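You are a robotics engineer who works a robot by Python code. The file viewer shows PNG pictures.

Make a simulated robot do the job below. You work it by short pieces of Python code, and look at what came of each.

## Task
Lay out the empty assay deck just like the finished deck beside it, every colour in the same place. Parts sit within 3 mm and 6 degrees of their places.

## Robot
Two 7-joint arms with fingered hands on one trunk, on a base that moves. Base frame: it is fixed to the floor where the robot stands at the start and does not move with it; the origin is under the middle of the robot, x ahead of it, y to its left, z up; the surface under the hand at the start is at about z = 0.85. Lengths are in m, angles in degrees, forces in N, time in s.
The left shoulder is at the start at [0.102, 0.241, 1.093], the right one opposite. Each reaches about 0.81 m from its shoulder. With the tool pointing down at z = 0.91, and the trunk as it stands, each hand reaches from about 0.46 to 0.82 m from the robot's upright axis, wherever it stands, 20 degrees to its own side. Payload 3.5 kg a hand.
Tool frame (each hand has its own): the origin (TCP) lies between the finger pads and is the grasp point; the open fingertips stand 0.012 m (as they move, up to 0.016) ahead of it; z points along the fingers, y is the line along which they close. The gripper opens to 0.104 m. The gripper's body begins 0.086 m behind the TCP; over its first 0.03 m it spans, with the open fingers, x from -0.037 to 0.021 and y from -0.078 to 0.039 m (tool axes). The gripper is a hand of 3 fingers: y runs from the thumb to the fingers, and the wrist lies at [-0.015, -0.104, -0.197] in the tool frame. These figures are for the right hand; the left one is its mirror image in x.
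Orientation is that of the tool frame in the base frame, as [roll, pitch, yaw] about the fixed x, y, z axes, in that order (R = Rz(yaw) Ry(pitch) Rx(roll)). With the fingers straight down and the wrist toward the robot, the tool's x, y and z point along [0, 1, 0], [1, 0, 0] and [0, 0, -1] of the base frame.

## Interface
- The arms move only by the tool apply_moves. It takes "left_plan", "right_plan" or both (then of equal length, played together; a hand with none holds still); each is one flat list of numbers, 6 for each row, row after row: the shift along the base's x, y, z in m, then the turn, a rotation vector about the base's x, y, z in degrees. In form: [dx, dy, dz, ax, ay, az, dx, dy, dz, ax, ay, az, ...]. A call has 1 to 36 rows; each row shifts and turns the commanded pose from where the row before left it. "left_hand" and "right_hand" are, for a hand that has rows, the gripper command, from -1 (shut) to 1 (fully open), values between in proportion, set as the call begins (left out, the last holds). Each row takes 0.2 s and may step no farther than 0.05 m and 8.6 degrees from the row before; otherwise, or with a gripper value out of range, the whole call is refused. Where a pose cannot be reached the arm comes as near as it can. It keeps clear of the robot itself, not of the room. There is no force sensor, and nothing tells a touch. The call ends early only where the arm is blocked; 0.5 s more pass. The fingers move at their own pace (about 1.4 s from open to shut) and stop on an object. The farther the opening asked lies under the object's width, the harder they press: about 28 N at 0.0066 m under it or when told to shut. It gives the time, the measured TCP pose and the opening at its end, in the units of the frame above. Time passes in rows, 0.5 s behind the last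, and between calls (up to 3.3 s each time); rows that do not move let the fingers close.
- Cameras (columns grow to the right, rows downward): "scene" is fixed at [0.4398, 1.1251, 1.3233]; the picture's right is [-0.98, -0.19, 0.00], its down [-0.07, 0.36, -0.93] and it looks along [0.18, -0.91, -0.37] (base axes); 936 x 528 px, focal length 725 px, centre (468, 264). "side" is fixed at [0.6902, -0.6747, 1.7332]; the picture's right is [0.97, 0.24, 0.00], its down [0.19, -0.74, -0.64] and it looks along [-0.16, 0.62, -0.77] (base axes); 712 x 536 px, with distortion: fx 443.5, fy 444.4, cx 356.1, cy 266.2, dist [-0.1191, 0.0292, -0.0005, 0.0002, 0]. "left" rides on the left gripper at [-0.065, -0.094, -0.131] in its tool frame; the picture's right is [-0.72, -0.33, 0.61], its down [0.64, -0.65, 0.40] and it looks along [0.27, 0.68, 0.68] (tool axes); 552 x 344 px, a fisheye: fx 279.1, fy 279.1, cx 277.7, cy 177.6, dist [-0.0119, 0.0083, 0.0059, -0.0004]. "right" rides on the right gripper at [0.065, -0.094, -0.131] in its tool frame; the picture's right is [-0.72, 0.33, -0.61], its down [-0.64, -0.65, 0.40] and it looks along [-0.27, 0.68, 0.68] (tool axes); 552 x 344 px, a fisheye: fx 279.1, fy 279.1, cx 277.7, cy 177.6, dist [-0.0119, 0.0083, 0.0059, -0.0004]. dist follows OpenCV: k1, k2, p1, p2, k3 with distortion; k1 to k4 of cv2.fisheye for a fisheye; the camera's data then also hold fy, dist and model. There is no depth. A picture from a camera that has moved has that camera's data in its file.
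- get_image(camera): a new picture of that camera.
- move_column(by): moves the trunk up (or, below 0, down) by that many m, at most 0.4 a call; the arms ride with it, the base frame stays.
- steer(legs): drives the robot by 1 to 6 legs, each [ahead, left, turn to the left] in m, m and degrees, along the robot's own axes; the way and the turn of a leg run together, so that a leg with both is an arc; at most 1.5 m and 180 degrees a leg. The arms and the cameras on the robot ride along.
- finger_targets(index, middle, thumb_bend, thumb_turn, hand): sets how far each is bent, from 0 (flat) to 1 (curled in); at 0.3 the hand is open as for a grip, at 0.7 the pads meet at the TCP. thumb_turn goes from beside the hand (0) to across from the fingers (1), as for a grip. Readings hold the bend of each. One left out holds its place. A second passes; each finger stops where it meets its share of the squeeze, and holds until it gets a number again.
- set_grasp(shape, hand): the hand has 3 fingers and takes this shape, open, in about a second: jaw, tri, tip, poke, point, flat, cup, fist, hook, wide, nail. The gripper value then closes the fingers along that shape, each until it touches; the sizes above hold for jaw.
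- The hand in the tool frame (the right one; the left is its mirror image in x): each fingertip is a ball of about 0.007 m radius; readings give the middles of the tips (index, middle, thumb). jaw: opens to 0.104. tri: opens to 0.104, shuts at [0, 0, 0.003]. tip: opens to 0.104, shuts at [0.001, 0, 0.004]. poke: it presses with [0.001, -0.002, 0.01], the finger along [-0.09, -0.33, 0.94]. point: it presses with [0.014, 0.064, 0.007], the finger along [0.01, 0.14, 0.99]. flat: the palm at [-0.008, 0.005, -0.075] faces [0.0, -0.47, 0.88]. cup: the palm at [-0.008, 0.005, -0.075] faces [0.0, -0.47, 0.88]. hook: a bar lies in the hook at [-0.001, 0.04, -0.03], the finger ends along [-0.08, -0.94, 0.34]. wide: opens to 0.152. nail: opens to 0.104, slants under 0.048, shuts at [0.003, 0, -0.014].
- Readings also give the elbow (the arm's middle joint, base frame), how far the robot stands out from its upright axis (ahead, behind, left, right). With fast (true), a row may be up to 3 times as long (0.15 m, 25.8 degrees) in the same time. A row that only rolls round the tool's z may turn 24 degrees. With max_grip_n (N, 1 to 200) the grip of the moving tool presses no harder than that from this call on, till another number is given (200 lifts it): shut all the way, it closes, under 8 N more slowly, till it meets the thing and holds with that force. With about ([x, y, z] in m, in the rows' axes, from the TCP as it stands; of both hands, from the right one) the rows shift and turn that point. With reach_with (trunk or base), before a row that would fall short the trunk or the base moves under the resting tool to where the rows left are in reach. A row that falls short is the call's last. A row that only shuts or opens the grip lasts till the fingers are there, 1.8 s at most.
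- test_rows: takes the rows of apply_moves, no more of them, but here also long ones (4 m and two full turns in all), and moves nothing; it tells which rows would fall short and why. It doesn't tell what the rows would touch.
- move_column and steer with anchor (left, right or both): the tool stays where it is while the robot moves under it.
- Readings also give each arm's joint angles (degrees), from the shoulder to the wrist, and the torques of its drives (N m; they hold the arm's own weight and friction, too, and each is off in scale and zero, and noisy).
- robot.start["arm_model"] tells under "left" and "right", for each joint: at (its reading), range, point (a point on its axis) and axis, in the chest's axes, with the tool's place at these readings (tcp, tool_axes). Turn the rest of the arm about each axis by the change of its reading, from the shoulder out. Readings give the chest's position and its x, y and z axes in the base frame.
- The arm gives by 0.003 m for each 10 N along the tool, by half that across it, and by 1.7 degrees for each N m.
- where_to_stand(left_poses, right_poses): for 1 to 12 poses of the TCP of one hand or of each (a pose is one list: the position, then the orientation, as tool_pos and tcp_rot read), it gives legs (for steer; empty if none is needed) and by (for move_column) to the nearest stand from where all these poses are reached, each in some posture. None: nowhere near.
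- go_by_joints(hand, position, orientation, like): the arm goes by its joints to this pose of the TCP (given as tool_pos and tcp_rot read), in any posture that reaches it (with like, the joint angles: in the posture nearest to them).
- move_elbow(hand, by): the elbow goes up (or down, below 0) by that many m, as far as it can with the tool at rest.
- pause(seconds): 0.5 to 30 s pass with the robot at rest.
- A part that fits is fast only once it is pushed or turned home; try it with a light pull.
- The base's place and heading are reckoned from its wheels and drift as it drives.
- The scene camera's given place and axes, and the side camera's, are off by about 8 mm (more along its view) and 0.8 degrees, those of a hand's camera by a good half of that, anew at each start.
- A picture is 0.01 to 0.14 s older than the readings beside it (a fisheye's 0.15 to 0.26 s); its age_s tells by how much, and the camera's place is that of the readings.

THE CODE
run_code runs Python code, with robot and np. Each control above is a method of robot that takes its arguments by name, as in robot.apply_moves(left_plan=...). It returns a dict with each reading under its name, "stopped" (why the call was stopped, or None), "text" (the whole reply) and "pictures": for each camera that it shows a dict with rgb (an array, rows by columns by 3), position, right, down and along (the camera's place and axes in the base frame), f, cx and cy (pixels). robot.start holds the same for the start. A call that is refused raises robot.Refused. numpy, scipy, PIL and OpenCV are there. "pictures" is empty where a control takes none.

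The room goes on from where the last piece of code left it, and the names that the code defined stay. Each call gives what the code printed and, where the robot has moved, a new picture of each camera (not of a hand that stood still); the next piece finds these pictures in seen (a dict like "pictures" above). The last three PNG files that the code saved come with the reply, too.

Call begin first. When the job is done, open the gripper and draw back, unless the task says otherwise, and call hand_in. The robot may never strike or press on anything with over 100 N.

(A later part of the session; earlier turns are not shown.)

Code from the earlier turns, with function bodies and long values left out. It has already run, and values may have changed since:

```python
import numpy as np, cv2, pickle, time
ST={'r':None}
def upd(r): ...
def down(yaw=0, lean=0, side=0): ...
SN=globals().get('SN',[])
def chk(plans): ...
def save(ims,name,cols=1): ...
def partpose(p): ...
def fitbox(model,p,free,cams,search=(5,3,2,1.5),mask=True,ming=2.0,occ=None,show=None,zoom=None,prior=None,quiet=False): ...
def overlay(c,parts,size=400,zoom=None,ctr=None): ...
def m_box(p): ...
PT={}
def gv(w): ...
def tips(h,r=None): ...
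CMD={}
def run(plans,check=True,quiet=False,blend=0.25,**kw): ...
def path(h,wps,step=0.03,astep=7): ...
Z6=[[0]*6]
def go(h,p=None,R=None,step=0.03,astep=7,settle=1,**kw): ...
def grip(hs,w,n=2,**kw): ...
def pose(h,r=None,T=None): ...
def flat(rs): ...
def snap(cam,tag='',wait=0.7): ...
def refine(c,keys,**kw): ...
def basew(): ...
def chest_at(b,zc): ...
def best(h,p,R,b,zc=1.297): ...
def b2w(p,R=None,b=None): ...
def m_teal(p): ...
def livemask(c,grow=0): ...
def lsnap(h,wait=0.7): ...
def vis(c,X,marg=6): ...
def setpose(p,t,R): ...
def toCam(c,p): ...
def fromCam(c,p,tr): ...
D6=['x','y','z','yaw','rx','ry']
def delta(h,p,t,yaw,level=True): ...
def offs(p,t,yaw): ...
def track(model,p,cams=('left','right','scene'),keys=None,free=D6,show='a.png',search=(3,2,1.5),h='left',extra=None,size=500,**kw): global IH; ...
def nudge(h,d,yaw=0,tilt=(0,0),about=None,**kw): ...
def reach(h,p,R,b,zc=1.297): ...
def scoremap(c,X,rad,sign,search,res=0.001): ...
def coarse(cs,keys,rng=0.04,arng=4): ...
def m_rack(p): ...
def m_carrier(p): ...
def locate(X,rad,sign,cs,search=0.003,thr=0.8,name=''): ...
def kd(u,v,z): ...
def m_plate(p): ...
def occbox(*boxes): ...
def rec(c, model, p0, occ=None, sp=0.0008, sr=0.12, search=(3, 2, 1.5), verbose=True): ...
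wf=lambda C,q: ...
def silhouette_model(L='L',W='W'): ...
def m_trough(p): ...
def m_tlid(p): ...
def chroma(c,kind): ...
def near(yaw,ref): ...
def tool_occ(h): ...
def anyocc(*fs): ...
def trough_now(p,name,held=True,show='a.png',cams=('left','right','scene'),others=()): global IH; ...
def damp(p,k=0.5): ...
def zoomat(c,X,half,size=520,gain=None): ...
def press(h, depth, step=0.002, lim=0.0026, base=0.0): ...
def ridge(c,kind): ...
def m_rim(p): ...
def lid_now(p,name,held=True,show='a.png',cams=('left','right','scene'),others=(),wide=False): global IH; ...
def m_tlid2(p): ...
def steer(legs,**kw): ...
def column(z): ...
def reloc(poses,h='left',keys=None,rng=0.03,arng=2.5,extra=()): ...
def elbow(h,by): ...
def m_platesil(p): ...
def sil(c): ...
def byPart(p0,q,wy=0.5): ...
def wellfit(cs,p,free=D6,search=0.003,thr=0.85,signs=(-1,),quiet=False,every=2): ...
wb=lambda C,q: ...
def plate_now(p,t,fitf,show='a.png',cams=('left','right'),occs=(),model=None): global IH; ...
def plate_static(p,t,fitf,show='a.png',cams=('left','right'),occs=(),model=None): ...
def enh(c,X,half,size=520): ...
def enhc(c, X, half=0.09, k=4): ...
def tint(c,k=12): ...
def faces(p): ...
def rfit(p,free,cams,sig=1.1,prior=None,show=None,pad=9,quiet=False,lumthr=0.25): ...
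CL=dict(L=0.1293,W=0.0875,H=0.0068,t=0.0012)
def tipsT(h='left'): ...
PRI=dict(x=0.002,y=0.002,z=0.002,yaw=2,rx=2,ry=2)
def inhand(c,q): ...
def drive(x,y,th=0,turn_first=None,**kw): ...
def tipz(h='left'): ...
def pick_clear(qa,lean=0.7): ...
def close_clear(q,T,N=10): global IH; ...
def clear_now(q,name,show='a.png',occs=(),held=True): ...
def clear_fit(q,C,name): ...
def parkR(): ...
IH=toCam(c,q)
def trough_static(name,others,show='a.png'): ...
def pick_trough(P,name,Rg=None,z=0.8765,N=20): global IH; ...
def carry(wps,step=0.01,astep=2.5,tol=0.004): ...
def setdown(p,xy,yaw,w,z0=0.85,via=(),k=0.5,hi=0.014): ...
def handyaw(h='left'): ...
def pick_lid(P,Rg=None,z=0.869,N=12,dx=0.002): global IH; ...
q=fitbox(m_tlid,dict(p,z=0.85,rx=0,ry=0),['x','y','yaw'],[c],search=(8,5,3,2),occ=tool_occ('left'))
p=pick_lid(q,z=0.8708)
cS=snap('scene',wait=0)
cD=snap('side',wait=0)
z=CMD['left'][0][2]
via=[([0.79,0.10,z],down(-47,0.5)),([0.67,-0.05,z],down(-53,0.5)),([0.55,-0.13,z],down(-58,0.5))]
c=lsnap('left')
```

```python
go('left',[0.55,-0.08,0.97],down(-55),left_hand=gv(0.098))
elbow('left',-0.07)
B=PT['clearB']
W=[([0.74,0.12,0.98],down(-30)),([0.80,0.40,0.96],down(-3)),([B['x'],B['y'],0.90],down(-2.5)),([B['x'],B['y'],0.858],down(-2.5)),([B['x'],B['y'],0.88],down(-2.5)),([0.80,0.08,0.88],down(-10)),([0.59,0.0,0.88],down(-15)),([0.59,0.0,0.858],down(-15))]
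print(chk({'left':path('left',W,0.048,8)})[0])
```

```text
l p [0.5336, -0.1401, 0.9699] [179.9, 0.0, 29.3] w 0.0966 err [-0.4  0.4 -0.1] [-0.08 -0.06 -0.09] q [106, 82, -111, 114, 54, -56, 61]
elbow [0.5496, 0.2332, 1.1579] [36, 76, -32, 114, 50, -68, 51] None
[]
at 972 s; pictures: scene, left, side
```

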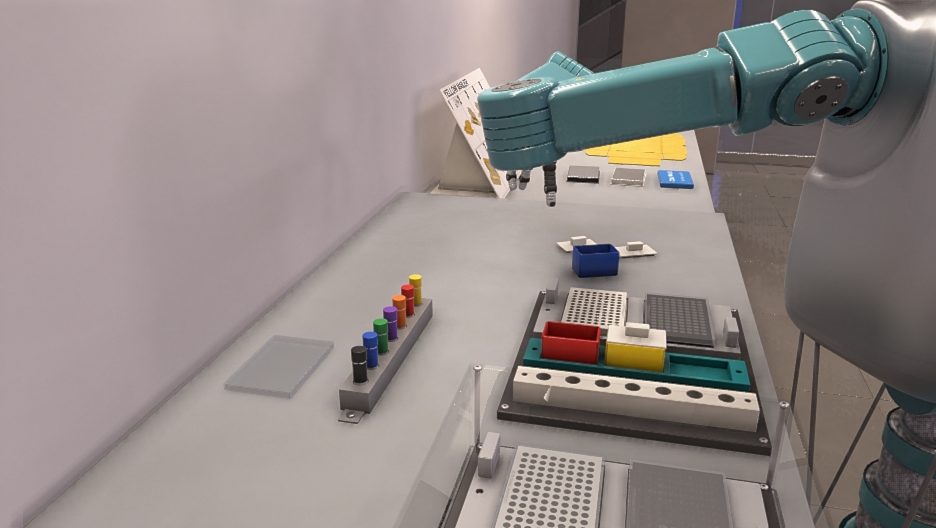

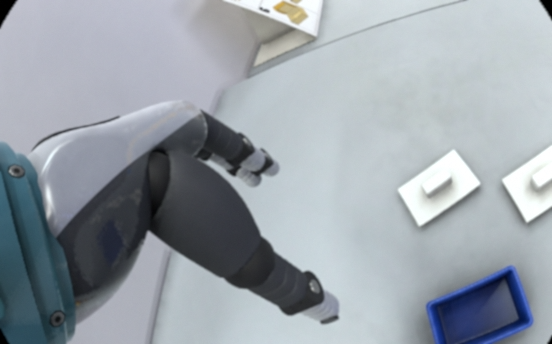

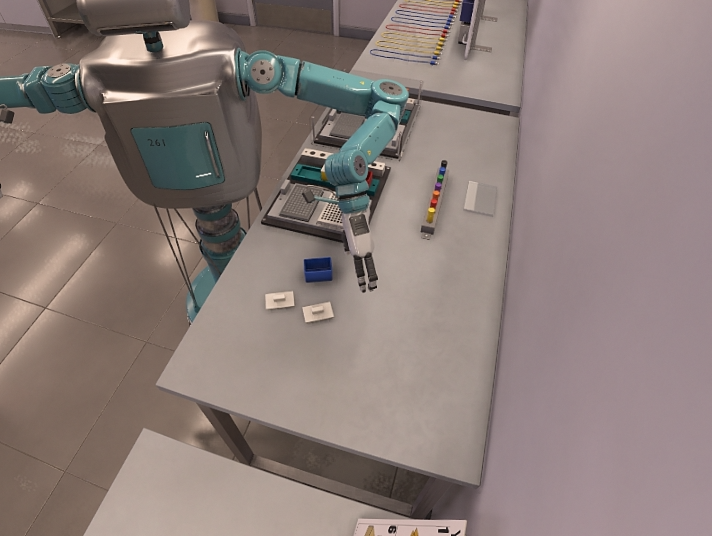

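```python
go('left',*W[0]); print(ST['r']['left_elbow'])
go('left',[0.795,0.425,0.965],down(-5)); print(ST['r']['left_elbow'])
c1=lsnap('left')
qb=fitbox(m_box,dict(B,H=0.008),['x','y','yaw'],[c1],search=(6,4,3),ming=0.8); qb=rfit(dict(qb,**CL),['x','y','yaw'],[c1],sig=1.3,show='a.png')
go('left',[qb['x']-0.002,qb['y'],0.94],down(qb['yaw']-90,0.7))
q,T=pick_clear(qb); print(ST['r']['left_elbow'])
```

```text
l p [0.7424, 0.0403, 0.979] [179.8, 0.1, 54.5] w 0.0966 err [-0.3  0.4 -1. ] [-0.19 -0.12  0.11] q [27, 113, -54, 97, 77, -27, 52]
[0.5253, 0.3104, 1.3171]
l p [0.8271, 0.3373, 0.9647] [-179.9, 0.3, 79.2] w 0.0966 err [-0.  -0.8 -0.3] [-0.29  0.13 -0.19] q [66, 124, -103, 73, 116, -23, 8]
[0.481, 0.4138, 1.2882]
{'L': 0.1293, 'W': 0.0875, 'H': 0.008, 't': 0.0012, 'x': 0.8175, 'y': 0.3605, 'z': 0.85, 'yaw': 87.27, '_n': 152, '_med': 0.2892}
{'x': 0.8205, 'y': 0.3617, 'yaw': 87.37} rms 0.674 it 13
l p [0.8439, 0.2731, 0.9401] [179.4, 0.0, 82.0] w 0.0966 err [-0.5  0.3  0.1] [0.   0.1  0.24] q [47, 114, -94, 73, 106, -16, 32]
l p [0.8448, 0.2702, 0.9007] [179.3, 0.1, 81.9] w 0.0966 err [-1.3 -1.   0.7] [-0.1   0.    0.14] q [48, 109, -100, 69, 107, -12, 34]
l p [0.8456, 0.2693, 0.8731] [179.3, 0.1, 81.9] w 0.0966 err [-0.4 -1.8  1.1] [-0.1   0.    0.14] q [49, 105, -105, 66, 110, -8, 33]
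{'x': 0.8216, 'y': 0.3625, 'yaw': 87.45} rms 0.764 it 13
tips in lid frame [[-10.2, -50.7, 17.6], [6.3, -55.0, 19.5], [-3.8, 59.2, 20.3]]
[0.5334, 0.336, 1.2519]
at 983 s; pictures: scene, left, side, a.png
```

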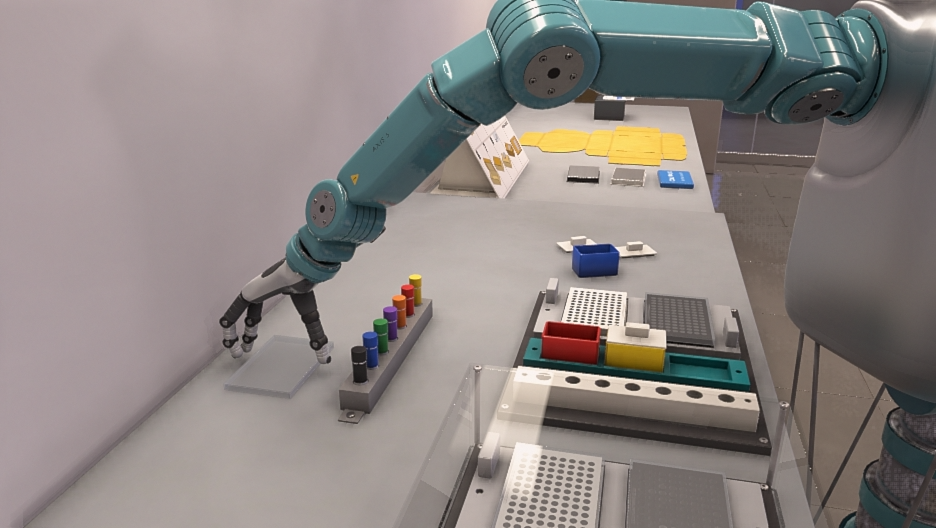

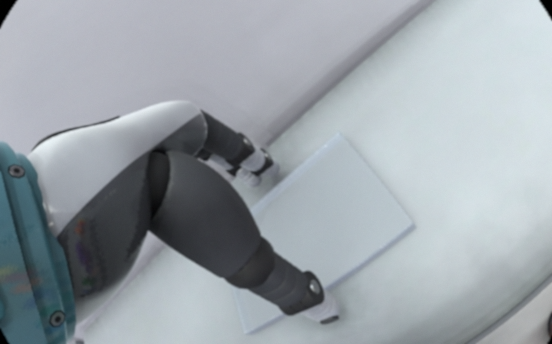

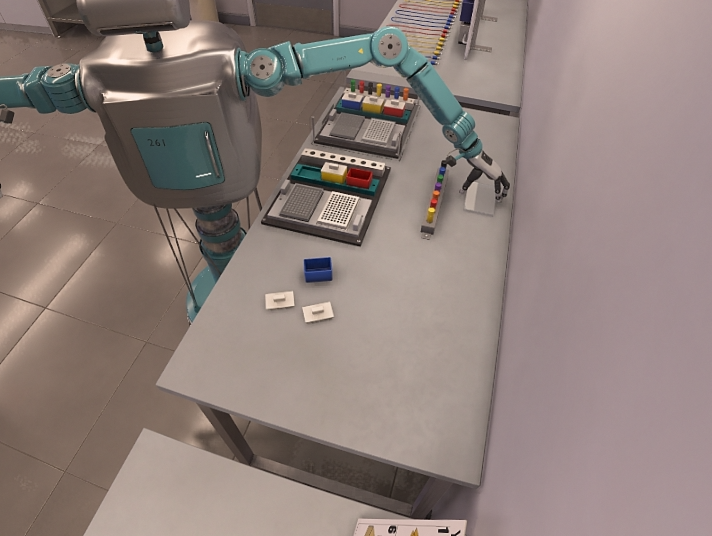

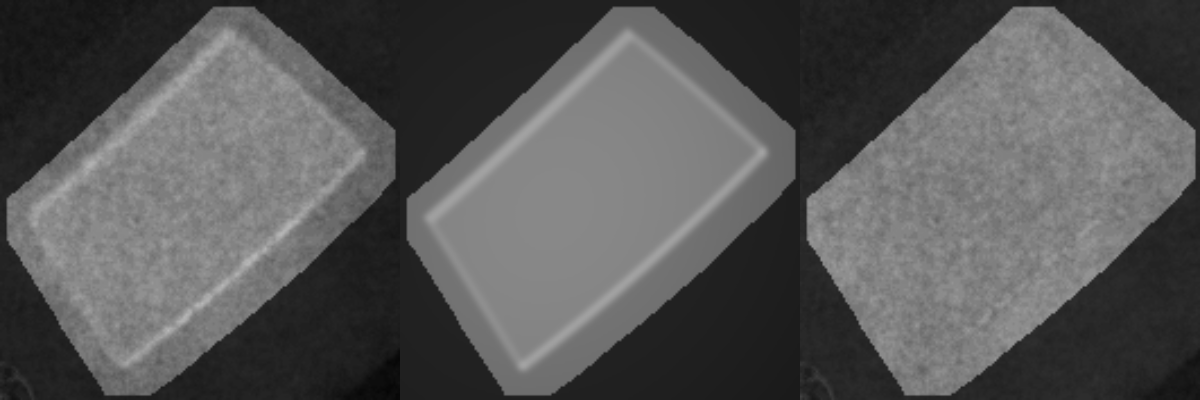

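```python
run({'left':Z6*3},check=False,blend=0,left_hand=1.0)
t,R=partpose(q); T=(tips('left')-t)@R; print(np.round(T*1000,1).tolist())
mid=((T[0]+T[1])/2+T[2])/2; d=-R@np.array([mid[0]-0.0005,mid[1],0]); nudge('left',d)
T=(tips('left')-t)@R; print(np.round(T*1000,1).tolist())
```

```text
l p [0.8456, 0.2693, 0.873] [179.3, 0.0, 81.9] w 0.0973 err [-0.3 -1.4  0.7] [ 0.02 -0.    0.1 ] q [49, 105, -105, 66, 109, -8, 33]
[[-10.6, -55.4, 19.6], [7.0, -58.2, 19.5], [-4.5, 61.4, 21.2]]
l p [0.8494, 0.2744, 0.8717] [179.4, 0.1, 81.9] w 0.0973 err [ 0.5  0.5 -0.6] [-0.07  0.1   0.1 ] q [53, 105, -107, 65, 112, -9, 29]
[[-5.0, -58.4, 18.2], [12.6, -61.2, 18.1], [1.1, 58.4, 20.0]]
at 989 s; pictures: scene, left, side
```

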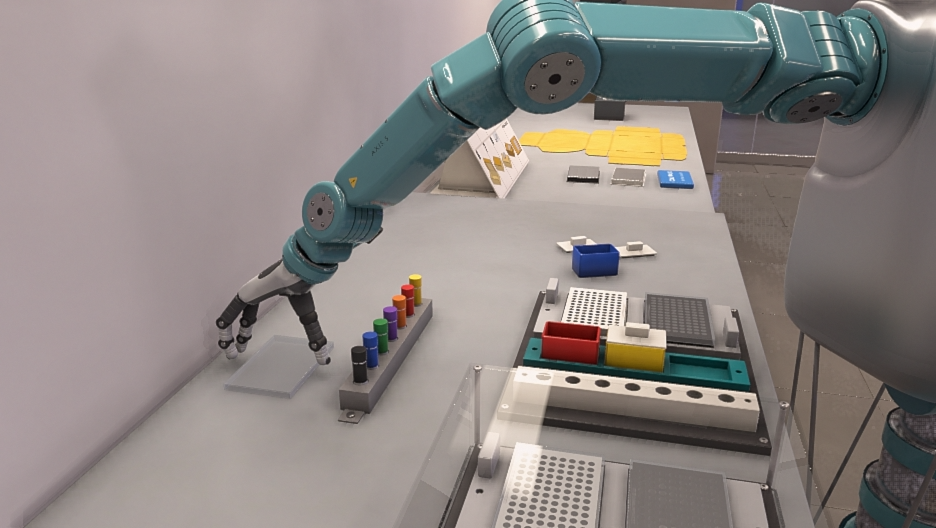

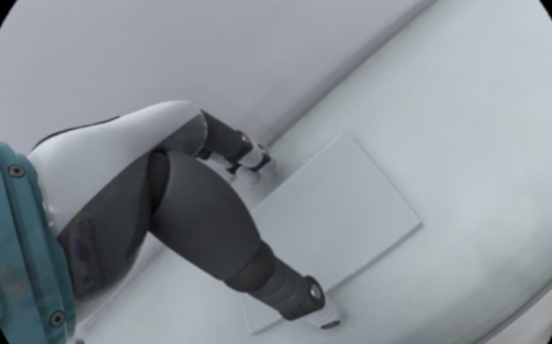

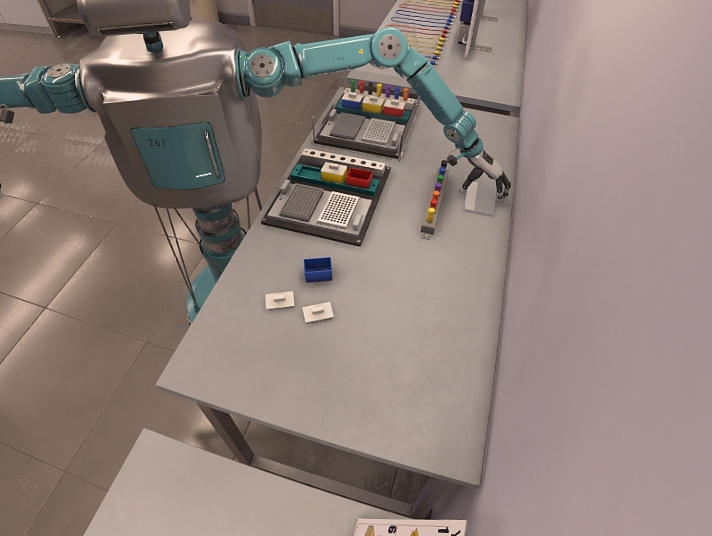

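```python
qB,c6=close_clear(q,T); IHB=IH
c7=lsnap('left'); cS=snap('scene',wait=0); qe=fromCam(c7,qB,IH); print({k:round(v,4) for k,v in qe.items() if k in D6})
q8=rfit(qe,D6,[c7],sig=1.3,prior=PRI)
X=partpose(q8)[0]; save([overlay(enhc(c,X,k=3),[(m_box,dict(qe,H=0.008))],size=600) for c in (c7,cS)],'b.png',2)
```

```text
l p [0.8491, 0.2724, 0.8636] [179.3, 0.0, 81.9] w 0.0973 err [1.  0.  0.3] [ 0.02 -0.    0.1 ] q [54, 103, -109, 64, 113, -8, 29]
0.8623 lag 0.5 [ 9.4  9.3 11. ]
0.8613 lag 1.1 [ 9.   8.9 10.6]
0.8603 lag 0.3 [7.2 7.1 8.8]
0.8593 lag 0.5 [6.5 6.5 7.9]
0.8583 lag 1.8 [7.1 7.  7.8]
l p [0.8481, 0.2725, 0.8608] [179.1, 0.0, 81.9] w 0.0921 err [0.  0.  2.5] [ 0.02 -0.2   0.1 ] q [54, 103, -110, 63, 114, -8, 29]
[[-6.2, 49.4, 6.5], [10.6, 48.7, 4.4], [0.5, -51.4, 4.6]] [5.1 7.2 5.4]
{'x': 0.8236, 'y': 0.3625, 'yaw': 87.57} rms 0.806 it 13
l p [0.8479, 0.2725, 0.875] [179.3, 0.0, 81.9] w 0.0908 err [-0.2 -0.  -0.3] [ 0.02 -0.    0.1 ] q [51, 105, -105, 66, 110, -9, 31]
{'x': 0.8223, 'y': 0.3625, 'z': 0.8642, 'yaw': 87.5468, 'rx': -0.0185, 'ry': -0.0106}
{'x': 0.8233, 'y': 0.3627, 'z': 0.8626, 'yaw': 87.85, 'rx': -0.5, 'ry': -1.11} rms 0.817 it 13
at 1000 s; pictures: scene, left, side, b.png
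```

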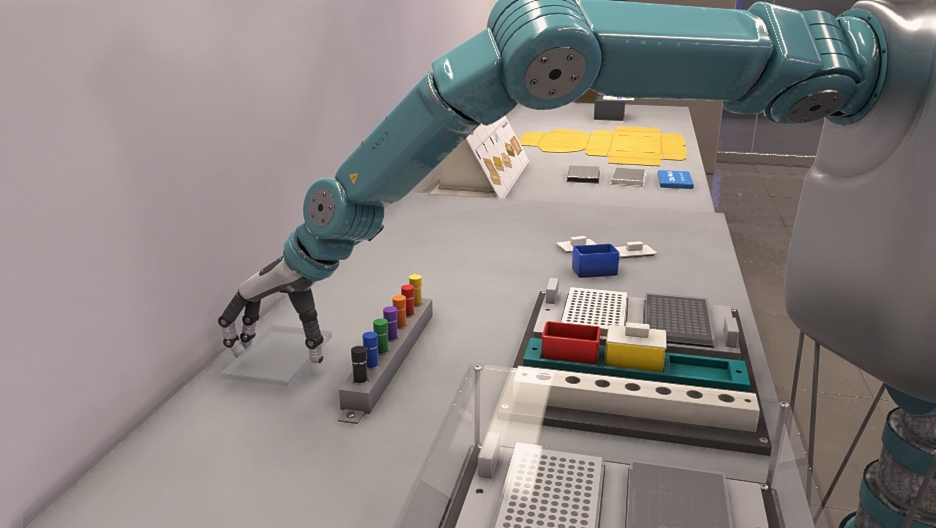

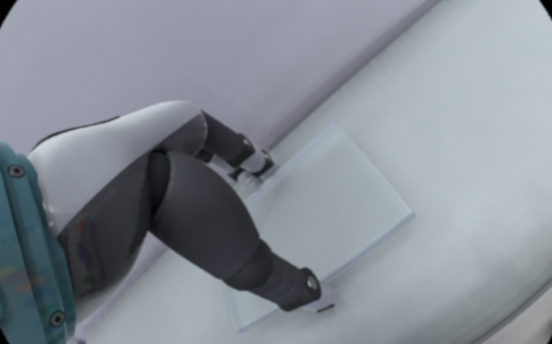

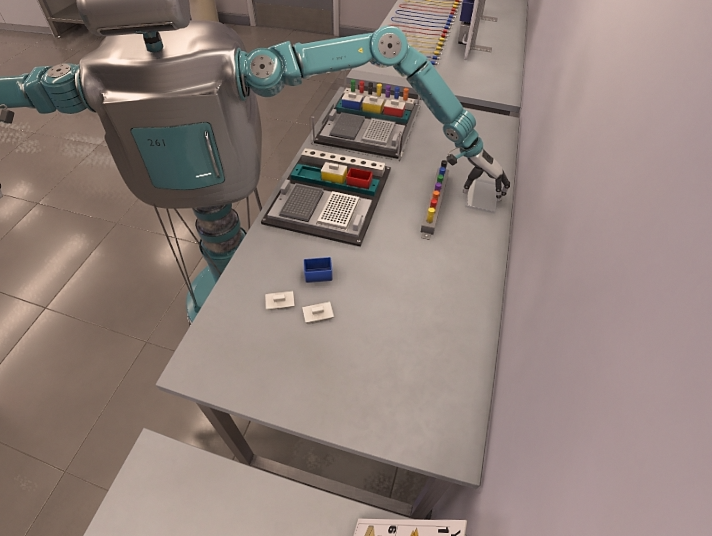

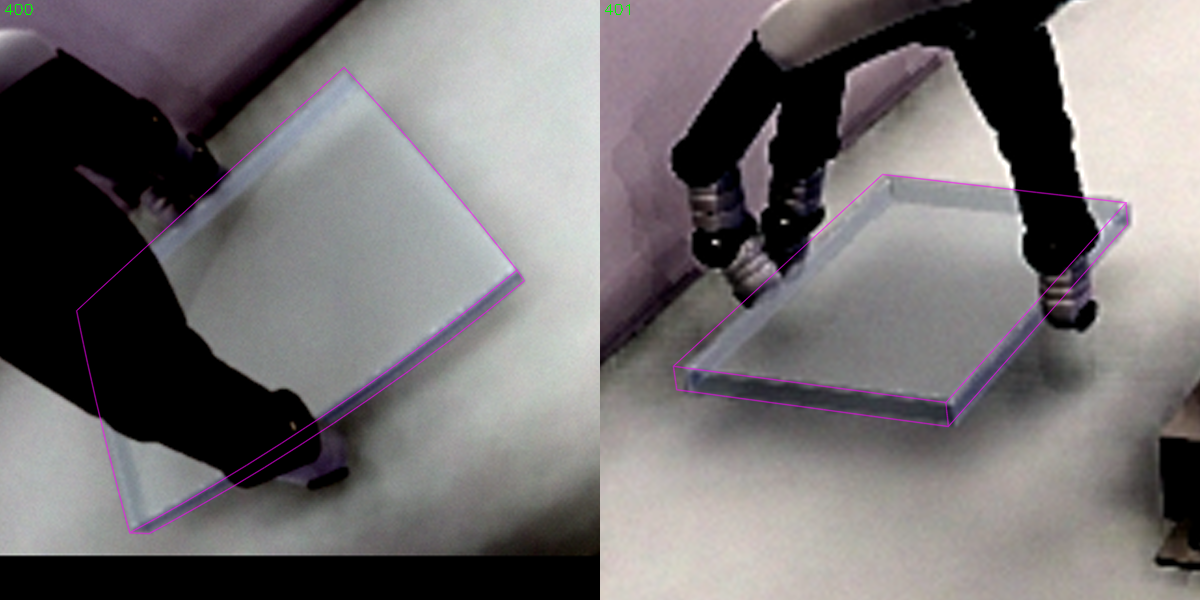

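```python
z=CMD['left'][0][2]
via=[([0.815,0.22,z],down(-5,0.7)),([0.79,0.05,z],down(-10,0.7)),([0.68,-0.01,z],down(-14,0.7))]
pc,Rc=delta('left',qe,np.array([0.58,-0.01,0.864]),74)
print(chk({'left':path('left',via+[(pc,Rc),(pc-[0,0,0.016],Rc)],0.03,5)})[0])
carry(via+[(pc,Rc)],tol=0.012)
c=lsnap('left'); qe=fromCam(c,qB,IH); q8=rfit(qe,D6,[c],sig=1.3,prior=PRI); print({k:round(v,4) for k,v in qe.items() if k in D6})
```

```text
[]
l p [0.8277, 0.1312, 0.8752] [179.3, -0.1, 79.6] w 0.0897 err [ 0.7 -0.8 -0.1] [ 0.1  -0.01  0.21] q [33, 99, -72, 74, 65, -26, 75]
l p [0.785, -0.0345, 0.8765] [179.4, 0.1, 74.4] w 0.0908 err [-0.6  0.1  1.2] [-0.08  0.12  0.01] q [45, 79, -56, 71, 50, -50, 69]
l p [0.669, -0.086, 0.8749] [179.2, 0.1, 70.3] w 0.0365 err [-1.  -2.5 -0.4] [-0.12 -0.07 -0.09] q [44, 78, -56, 94, 39, -65, 86]
Traceback (most recent call last):
  File "code169", line 5, in <module>
    carry(via+[(pc,Rc)],tol=0.012)
    ~~~~~^^^^^^^^^^^^^^^^^^^^^^^^^
  File "code152", line 5, in carry
    if abs(ST['r']['left_grip_width']-w0)>tol: raise RuntimeError('grip changed')
                                               ^^^^^^^^^^^^^^^^^^^^^^^^^^^^^^^^^^
RuntimeError: grip changed
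at 1012 s; pictures: scene, left, side
```

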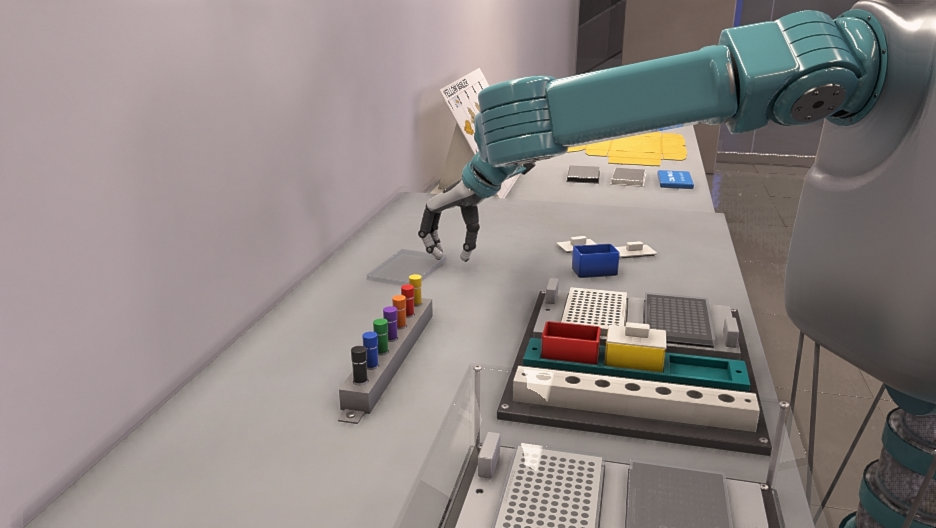

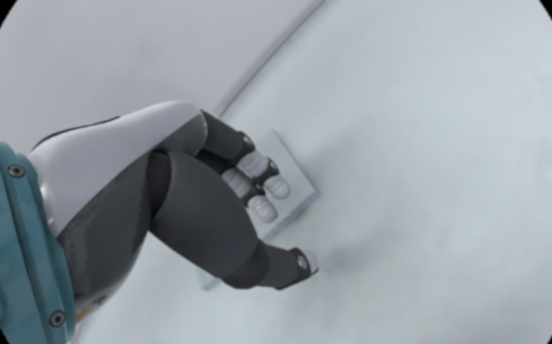

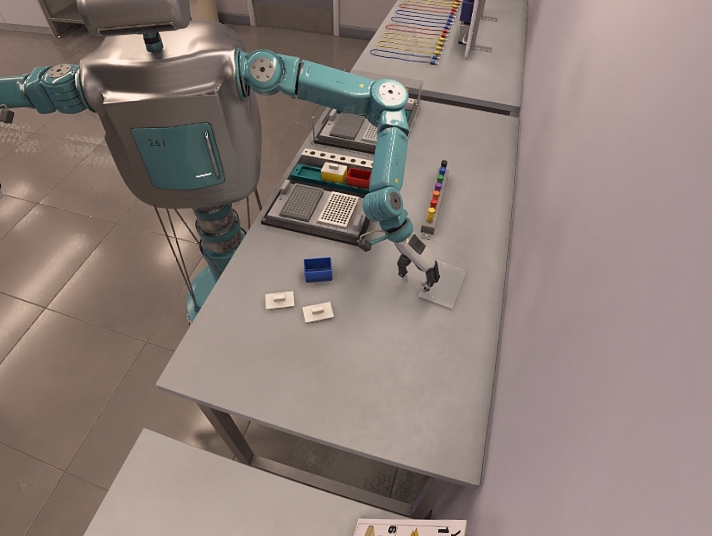

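```python
nudge('left',[0,0,0.07],step=0.015)
def ft(): return ST['r']['left_grip_width'],np.round(np.array(ST['r']['left_fingertips'])*1000,1).tolist(),ST['r']['left_bend']
ims=[]
def rec_(tag):
    c=snap('scene',wait=0.3); print(tag,*ft()); ims.append(zoomat(c,pose('left')[0]+[0,0,0.02],0.085,size=390))
run({'left':Z6*8},check=False,blend=0,quiet=True,left_hand=1.0); rec_('open from shut')
upd(robot.set_grasp(shape='wide',hand='left')); rec_('wide')
upd(robot.set_grasp(shape='jaw',hand='left')); rec_('jaw after wide')
grip('left',0.096,n=3,quiet=True); rec_('0.096')
grip('left',0.085,n=3,quiet=True); rec_('0.085')
grip('left',0.098,n=3,quiet=True); rec_('0.098 opening')
grip('left',0.085,n=3,quiet=True); rec_('0.085 again')
run({'left':Z6*4},check=False,blend=0,quiet=True,left_hand=1.0); rec_('open')
save(ims,'a.png',4)
```

```text
l p [0.6705, -0.0855, 0.9455] [179.2, 0.1, 70.3] w 0.0001 err [ 0.7 -1.2  0.3] [-0.09 -0.05 -0.06] q [48, 82, -51, 99, 45, -73, 80]
Traceback (most recent call last):
  File "code170", line 6, in <module>
    run({'left':Z6*8},check=False,blend=0,quiet=True,left_hand=1.0); rec_('open from shut')
                                                                     ~~~~^^^^^^^^^^^^^^^^^^
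  File "code170", line 5, in rec_
    c=snap('scene',wait=0.3); print(tag,*ft()); ims.append(zoomat(c,pose('left')[0]+[0,0,0.02],0.085,size=390))
  File "code28", line 21, in snap
    if wait: upd(robot.pause(seconds=wait))
                 ~~~~~~~~~~~^^^^^^^^^^^^^^
Refused: 0.3 is not a number from 0.5 to 30
at 1021 s; pictures: scene, left, side
```

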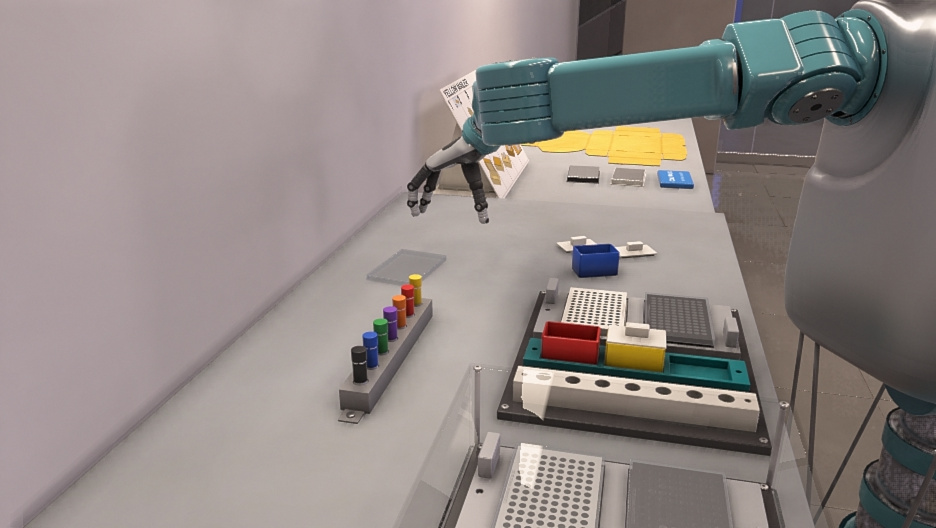

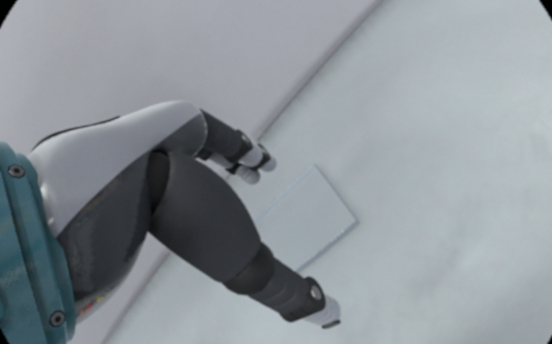

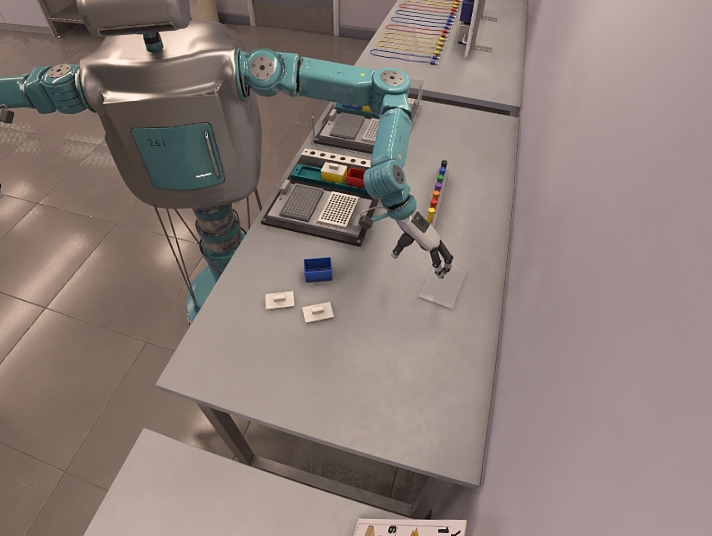

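```python
ims=[]
def rec_(tag):
    c=snap('scene',wait=0.5); print(tag,*ft()); ims.append(zoomat(c,pose('left')[0]+[0,0,0.02],0.085,size=390))
rec_('open from shut')
upd(robot.set_grasp(shape='wide',hand='left')); rec_('wide')
upd(robot.set_grasp(shape='jaw',hand='left')); rec_('jaw after wide')
grip('left',0.096,n=3,quiet=True); rec_('0.096')
grip('left',0.085,n=3,quiet=True); rec_('0.085')
grip('left',0.098,n=3,quiet=True); rec_('0.098 opening')
grip('left',0.085,n=3,quiet=True); rec_('0.085 again')
run({'left':Z6*4},check=False,blend=0,quiet=True,left_hand=1.0); rec_('open')
save(ims,'a.png',4)
for i in (261,262,263,273,275,276,277,398,399,400):
    s=SN[i]['st']; print(i,SN[i]['cam'],s['left_grip_width'],np.round(np.array(s['left_fingertips'])*1000,1).tolist(),s['left_bend'],s['left_tool_pos'][2])
```

```text
open from shut 0.097 [[-5.6, 56.6, 3.9], [11.0, 58.9, 3.9], [-0.2, -60.4, 1.3]] [0.31, 0.3, 0.34, 0.97]
wide 0.1516 [[-5.6, 81.8, -14.4], [11.1, 83.4, -13.4], [-0.2, -83.6, -14.5]] [0.14, 0.16, 0.0, 1.0]
jaw after wide 0.0975 [[-5.3, 58.4, 3.5], [10.9, 59.8, 3.5], [0.6, -59.6, 0.5]] [0.3, 0.3, 0.35, 0.97]
0.096 0.0944 [[-6.3, 55.0, 4.4], [10.3, 54.3, 4.1], [0.1, -56.0, 2.3]] [0.33, 0.33, 0.35, 0.98]
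0.085 0.0878 [[-6.9, 49.1, 4.2], [10.6, 50.0, 4.4], [0.2, -50.7, 2.4]] [0.37, 0.37, 0.36, 0.98]
0.098 opening 0.0947 [[-6.2, 56.6, 4.7], [11.1, 55.6, 4.3], [-0.4, -56.3, 1.4]] [0.33, 0.32, 0.34, 0.98]
0.085 again 0.0854 [[-5.7, 50.5, 4.9], [11.2, 50.7, 4.0], [-0.2, -49.3, 2.4]] [0.37, 0.37, 0.38, 0.98]
open 0.103 [[-5.9, 57.2, 3.8], [11.0, 59.0, 4.3], [-0.3, -59.2, 1.8]] [0.31, 0.3, 0.3, 0.97]
261 left 0.0968 [[-6.4, 54.9, 3.6], [10.8, 55.9, 4.6], [0.0, -56.9, 1.7]] [0.32, 0.32, 0.34, 0.98] 0.8719
262 left 0.0894 [[-5.9, 49.4, 5.1], [11.3, 49.0, 3.5], [0.2, -50.3, 2.7]] [0.35, 0.38, 0.37, 0.98] 0.8622
263 left 0.0894 [[-5.7, 49.0, 4.9], [11.3, 49.0, 3.5], [0.2, -50.3, 2.7]] [0.35, 0.38, 0.37, 0.98] 0.8715
273 left 0.0973 [[-6.4, 55.9, 4.0], [10.8, 57.6, 4.0], [0.6, -56.5, 2.3]] [0.32, 0.31, 0.33, 0.97] 0.9402
275 left 0.0954 [[-6.4, 55.9, 4.0], [10.8, 57.6, 4.0], [0.2, -55.5, 2.0]] [0.32, 0.32, 0.35, 0.97] 0.8727
276 left 0.0823 [[-6.6, 48.6, 4.1], [11.1, 51.0, 3.9], [-0.3, -48.9, 3.2]] [0.37, 0.37, 0.4, 0.98] 0.8609
277 left 0.0822 [[-5.7, 50.4, 3.5], [11.1, 51.0, 3.9], [-0.3, -48.9, 3.2]] [0.37, 0.37, 0.4, 0.98] 0.8769
398 left 0.0966 [[-6.0, 52.0, 5.9], [10.5, 56.3, 4.1], [0.5, -57.9, 1.9]] [0.34, 0.33, 0.33, 0.97] 0.8729
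399 left 0.0909 [[-6.2, 49.4, 6.5], [10.6, 48.7, 4.4], [-0.1, -50.3, 3.3]] [0.35, 0.38, 0.36, 0.98] 0.8609
400 left 0.0908 [[-5.8, 50.0, 5.4], [10.6, 48.7, 4.4], [-0.1, -50.3, 3.3]] [0.35, 0.38, 0.36, 0.98] 0.8752
at 1036 s; pictures: scene, left, side, a.png
```

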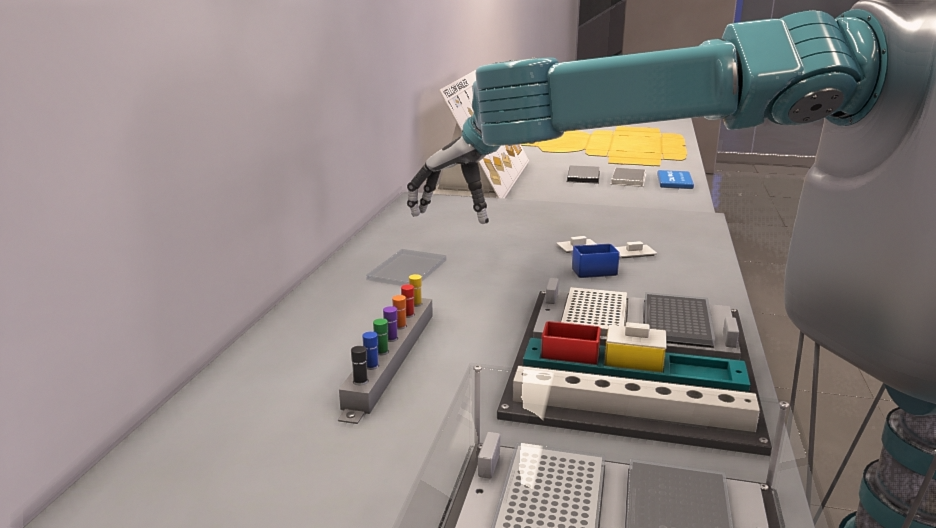

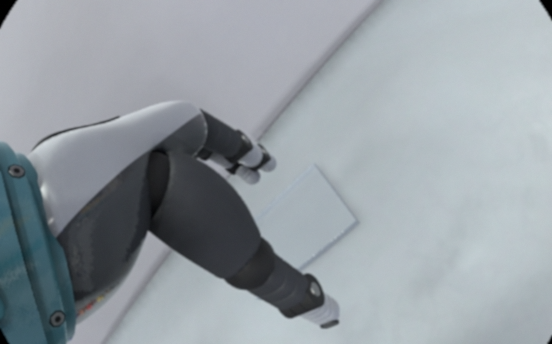

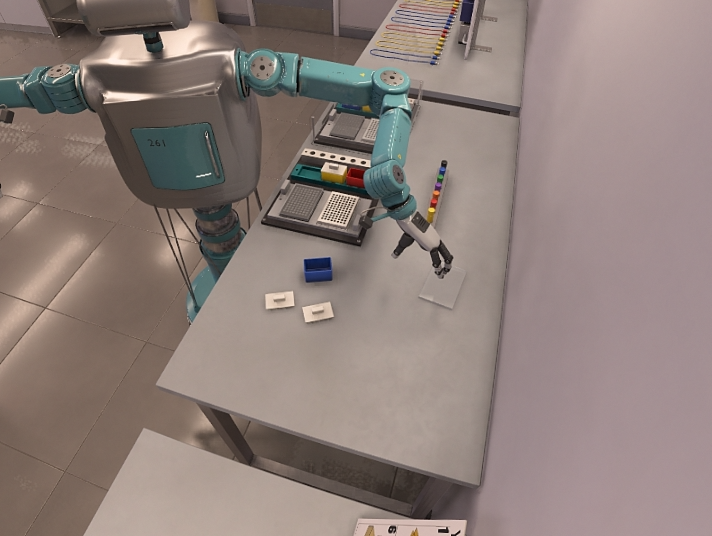

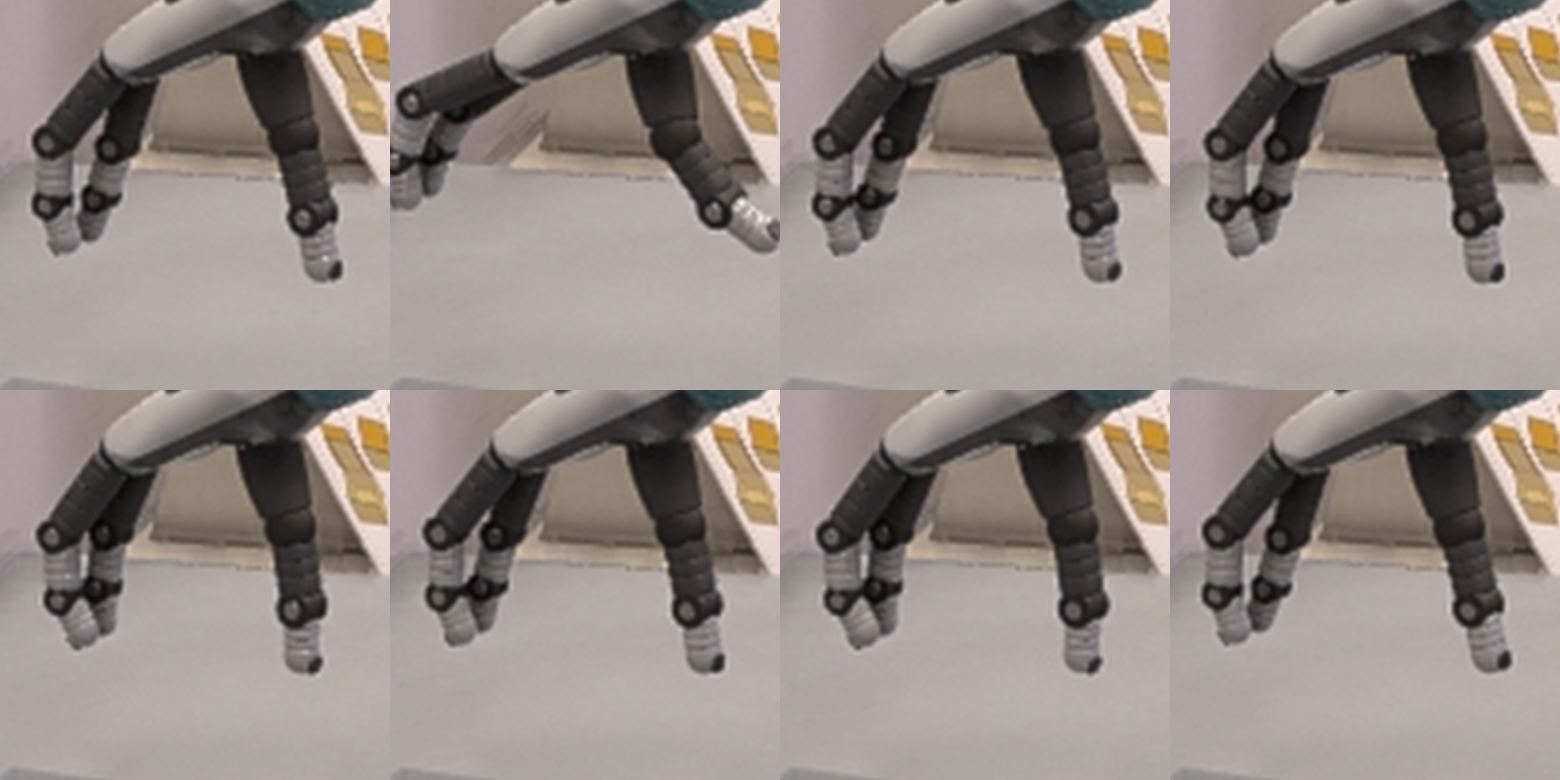

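```python
cS=snap('scene',wait=0); cD=snap('side',wait=0)
q0=fitbox(m_box,dict(qb,x=0.745,y=0.025,yaw=80,H=0.008),['x','y','yaw'],[cS,cD],search=(10,6,4,2),ming=0.8,show='b.png')
go('left',[q0['x']-0.02,q0['y']+0.07,0.95],down(-12))
c1=lsnap('left'); qb=rfit(dict(q0,**CL),['x','y','yaw'],[c1],sig=1.3,show='a.png')
q,T=pick_clear(qb)
```

```text
{'L': 0.1293, 'W': 0.0875, 'H': 0.008, 't': 0.0012, 'x': 0.7478, 'y': 0.0176, 'z': 0.85, 'yaw': 79.53, '_n': 330, '_med': 0.4102, '_rms': 0.6736}
l p [0.7273, 0.0082, 0.9488] [179.9, -0.2, 72.1] w 0.103 err [ 0.1 -0.7 -1.2] [ 0.17 -0.14 -0.29] q [41, 100, -57, 99, 55, -54, 79]
{'x': 0.7494, 'y': 0.0168, 'yaw': 79.02} rms 0.690 it 13
l p [0.7421, -0.0657, 0.8992] [179.4, 0.0, 73.3] w 0.0965 err [ 0.6 -0.5 -0.8] [ 0.02  0.1  -0.11] q [47, 79, -55, 81, 46, -59, 74]
l p [0.7419, -0.0649, 0.8724] [179.4, 0.0, 73.3] w 0.0965 err [0.4 0.2 0.4] [ 0.02  0.1  -0.11] q [45, 77, -56, 78, 44, -56, 76]
{'x': 0.7485, 'y': 0.0162, 'yaw': 78.68} rms 0.755 it 13
tips in lid frame [[-6.2, -55.4, 19.7], [11.1, -57.4, 19.7], [-0.6, 55.9, 19.3]]
at 1041 s; pictures: scene, left, side, b.png, a.png
```

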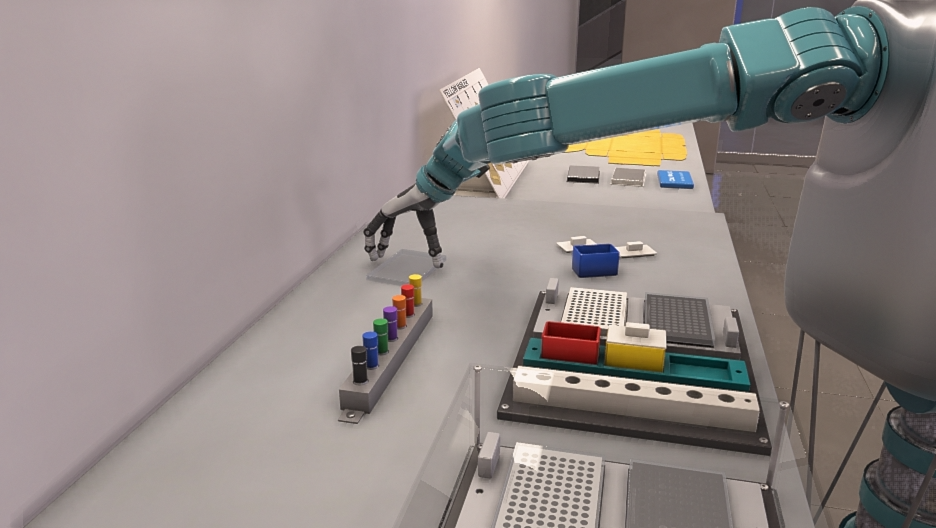

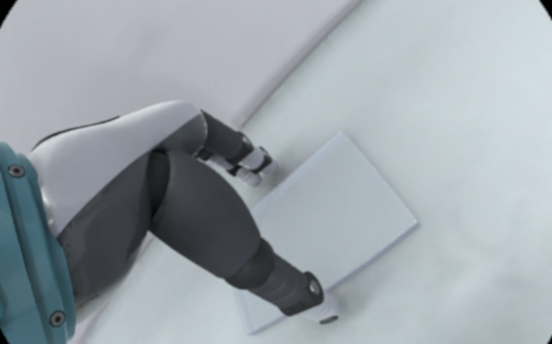

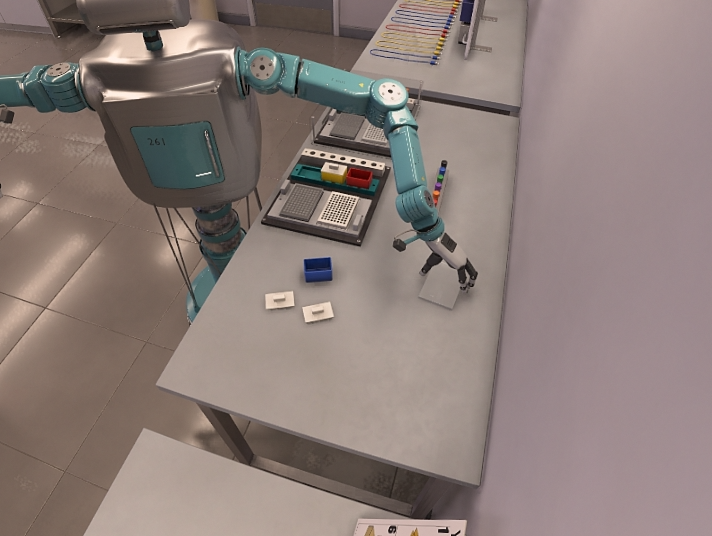

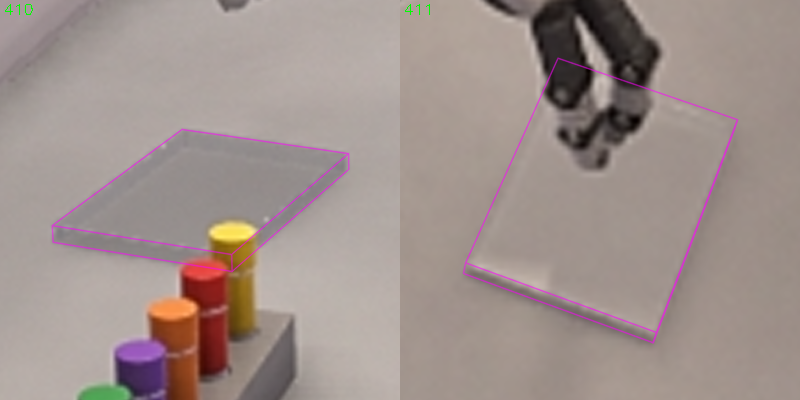

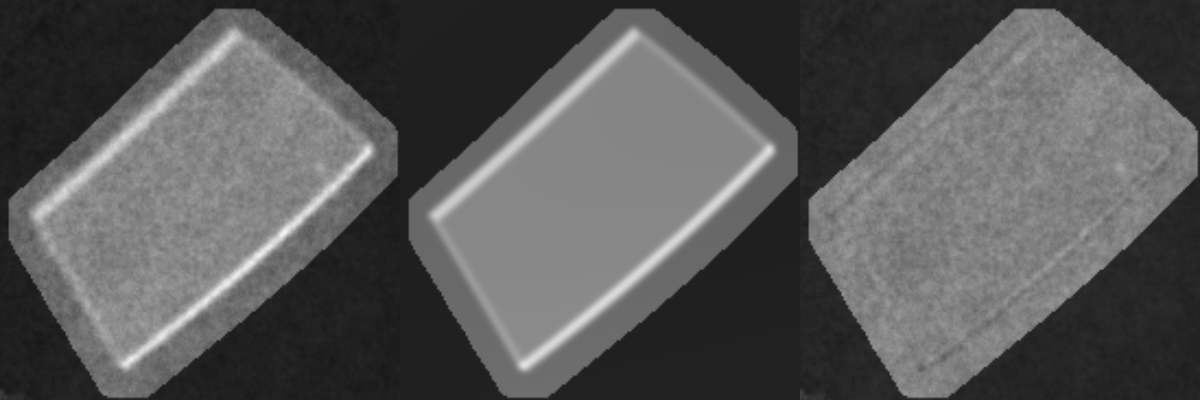

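```python
def close_clear(q,T,N=10,zt=0.8595,lift=0.006):
    global IH
    t,R=partpose(q); mid=((T[0]+T[1])/2+T[2])/2; d=-R@np.array([mid[0]-0.0005,mid[1],0])*0.8
    nudge('left',[d[0],d[1],0.863-CMD['left'][0][2]],step=0.004)
    nudge('left',[0,0,zt-0.863],step=0.0012); print(tipz())
    grip('left',None,n=5,max_grip_n=N); print(*ft(),tipz())
    c6=lsnap('left'); q=rfit(q,['x','y','yaw'],[c6],sig=1.3); IH=toCam(c6,q)
    nudge('left',[0,0,lift],step=0.003); return q,c6
def creep(q,n=3,dt=4):
    for i in range(n):
        c=lsnap('left',dt if i else 0.7); qe=fromCam(c,q,IH); f=rfit(qe,['x','z','rx','ry'],[c],sig=1.3,prior=PRI,quiet=True)
        print('  dx %.1f dz %.1f rx %.1f ry %.1f'%((f['x']-qe['x'])*1000,(f['z']-qe['z'])*1000,f['rx']-qe['rx'],f['ry']-qe['ry']),*ft())
qB,c6=close_clear(q,T)
creep(qB,4)
cS=snap('scene',wait=0); save([zoomat(cS,pose('left')[0],0.08,size=700)],'b.png')
```

```text
l p [0.7407, -0.0651, 0.864] [179.2, 0.1, 73.2] w 0.0965 err [-0.6  0.1  1. ] [-0.12 -0.1  -0.18] q [44, 76, -56, 78, 44, -56, 77]
l p [0.7402, -0.0667, 0.8604] [179.2, 0.0, 73.3] w 0.0966 err [-1.  -1.5  0.9] [-0.02 -0.12 -0.08] q [44, 76, -56, 77, 43, -55, 77]
[7.4 7.4 7. ]
l p [0.7401, -0.0659, 0.8616] [179.3, 0.0, 73.1] w 0.0908 err [-1.1 -0.7  2.1] [-0.   -0.02 -0.28] q [44, 76, -56, 77, 43, -55, 77]
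0.0908 [[-5.8, 49.7, 4.2], [11.3, 49.1, 4.5], [0.2, -50.0, 3.7]] [0.35, 0.38, 0.36, 0.98] [8.  7.7 7.3]
{'x': 0.7495, 'y': 0.0163, 'yaw': 79.67} rms 0.744 it 13
l p [0.7408, -0.0659, 0.8666] [179.3, 0.1, 73.3] w 0.0899 err [-0.5 -0.6  1.1] [-0.1  -0.01 -0.08] q [44, 76, -56, 78, 44, -56, 77]
  dx 0.1 dz -0.1 rx 0.3 ry -0.1 0.0899 [[-5.8, 49.7, 4.2], [11.3, 49.1, 4.5], [0.2, -50.0, 3.7]] [0.35, 0.38, 0.36, 0.98]
  dx 0.4 dz -1.0 rx -0.1 ry -0.2 0.0912 [[-5.8, 49.7, 4.2], [11.3, 49.1, 4.5], [-1.1, -51.0, 4.0]] [0.35, 0.38, 0.35, 0.98]
  dx 0.4 dz -0.6 rx -0.2 ry -0.6 0.0906 [[-5.8, 49.7, 4.2], [11.3, 49.1, 4.5], [-0.2, -50.3, 3.4]] [0.35, 0.38, 0.36, 0.98]
  dx 0.8 dz -1.0 rx -0.8 ry -2.3 0.0894 [[-5.8, 49.3, 6.1], [11.3, 49.1, 4.5], [-0.3, -50.5, 2.8]] [0.35, 0.38, 0.37, 0.99]
at 1059 s; pictures: scene, left, side, b.png
```

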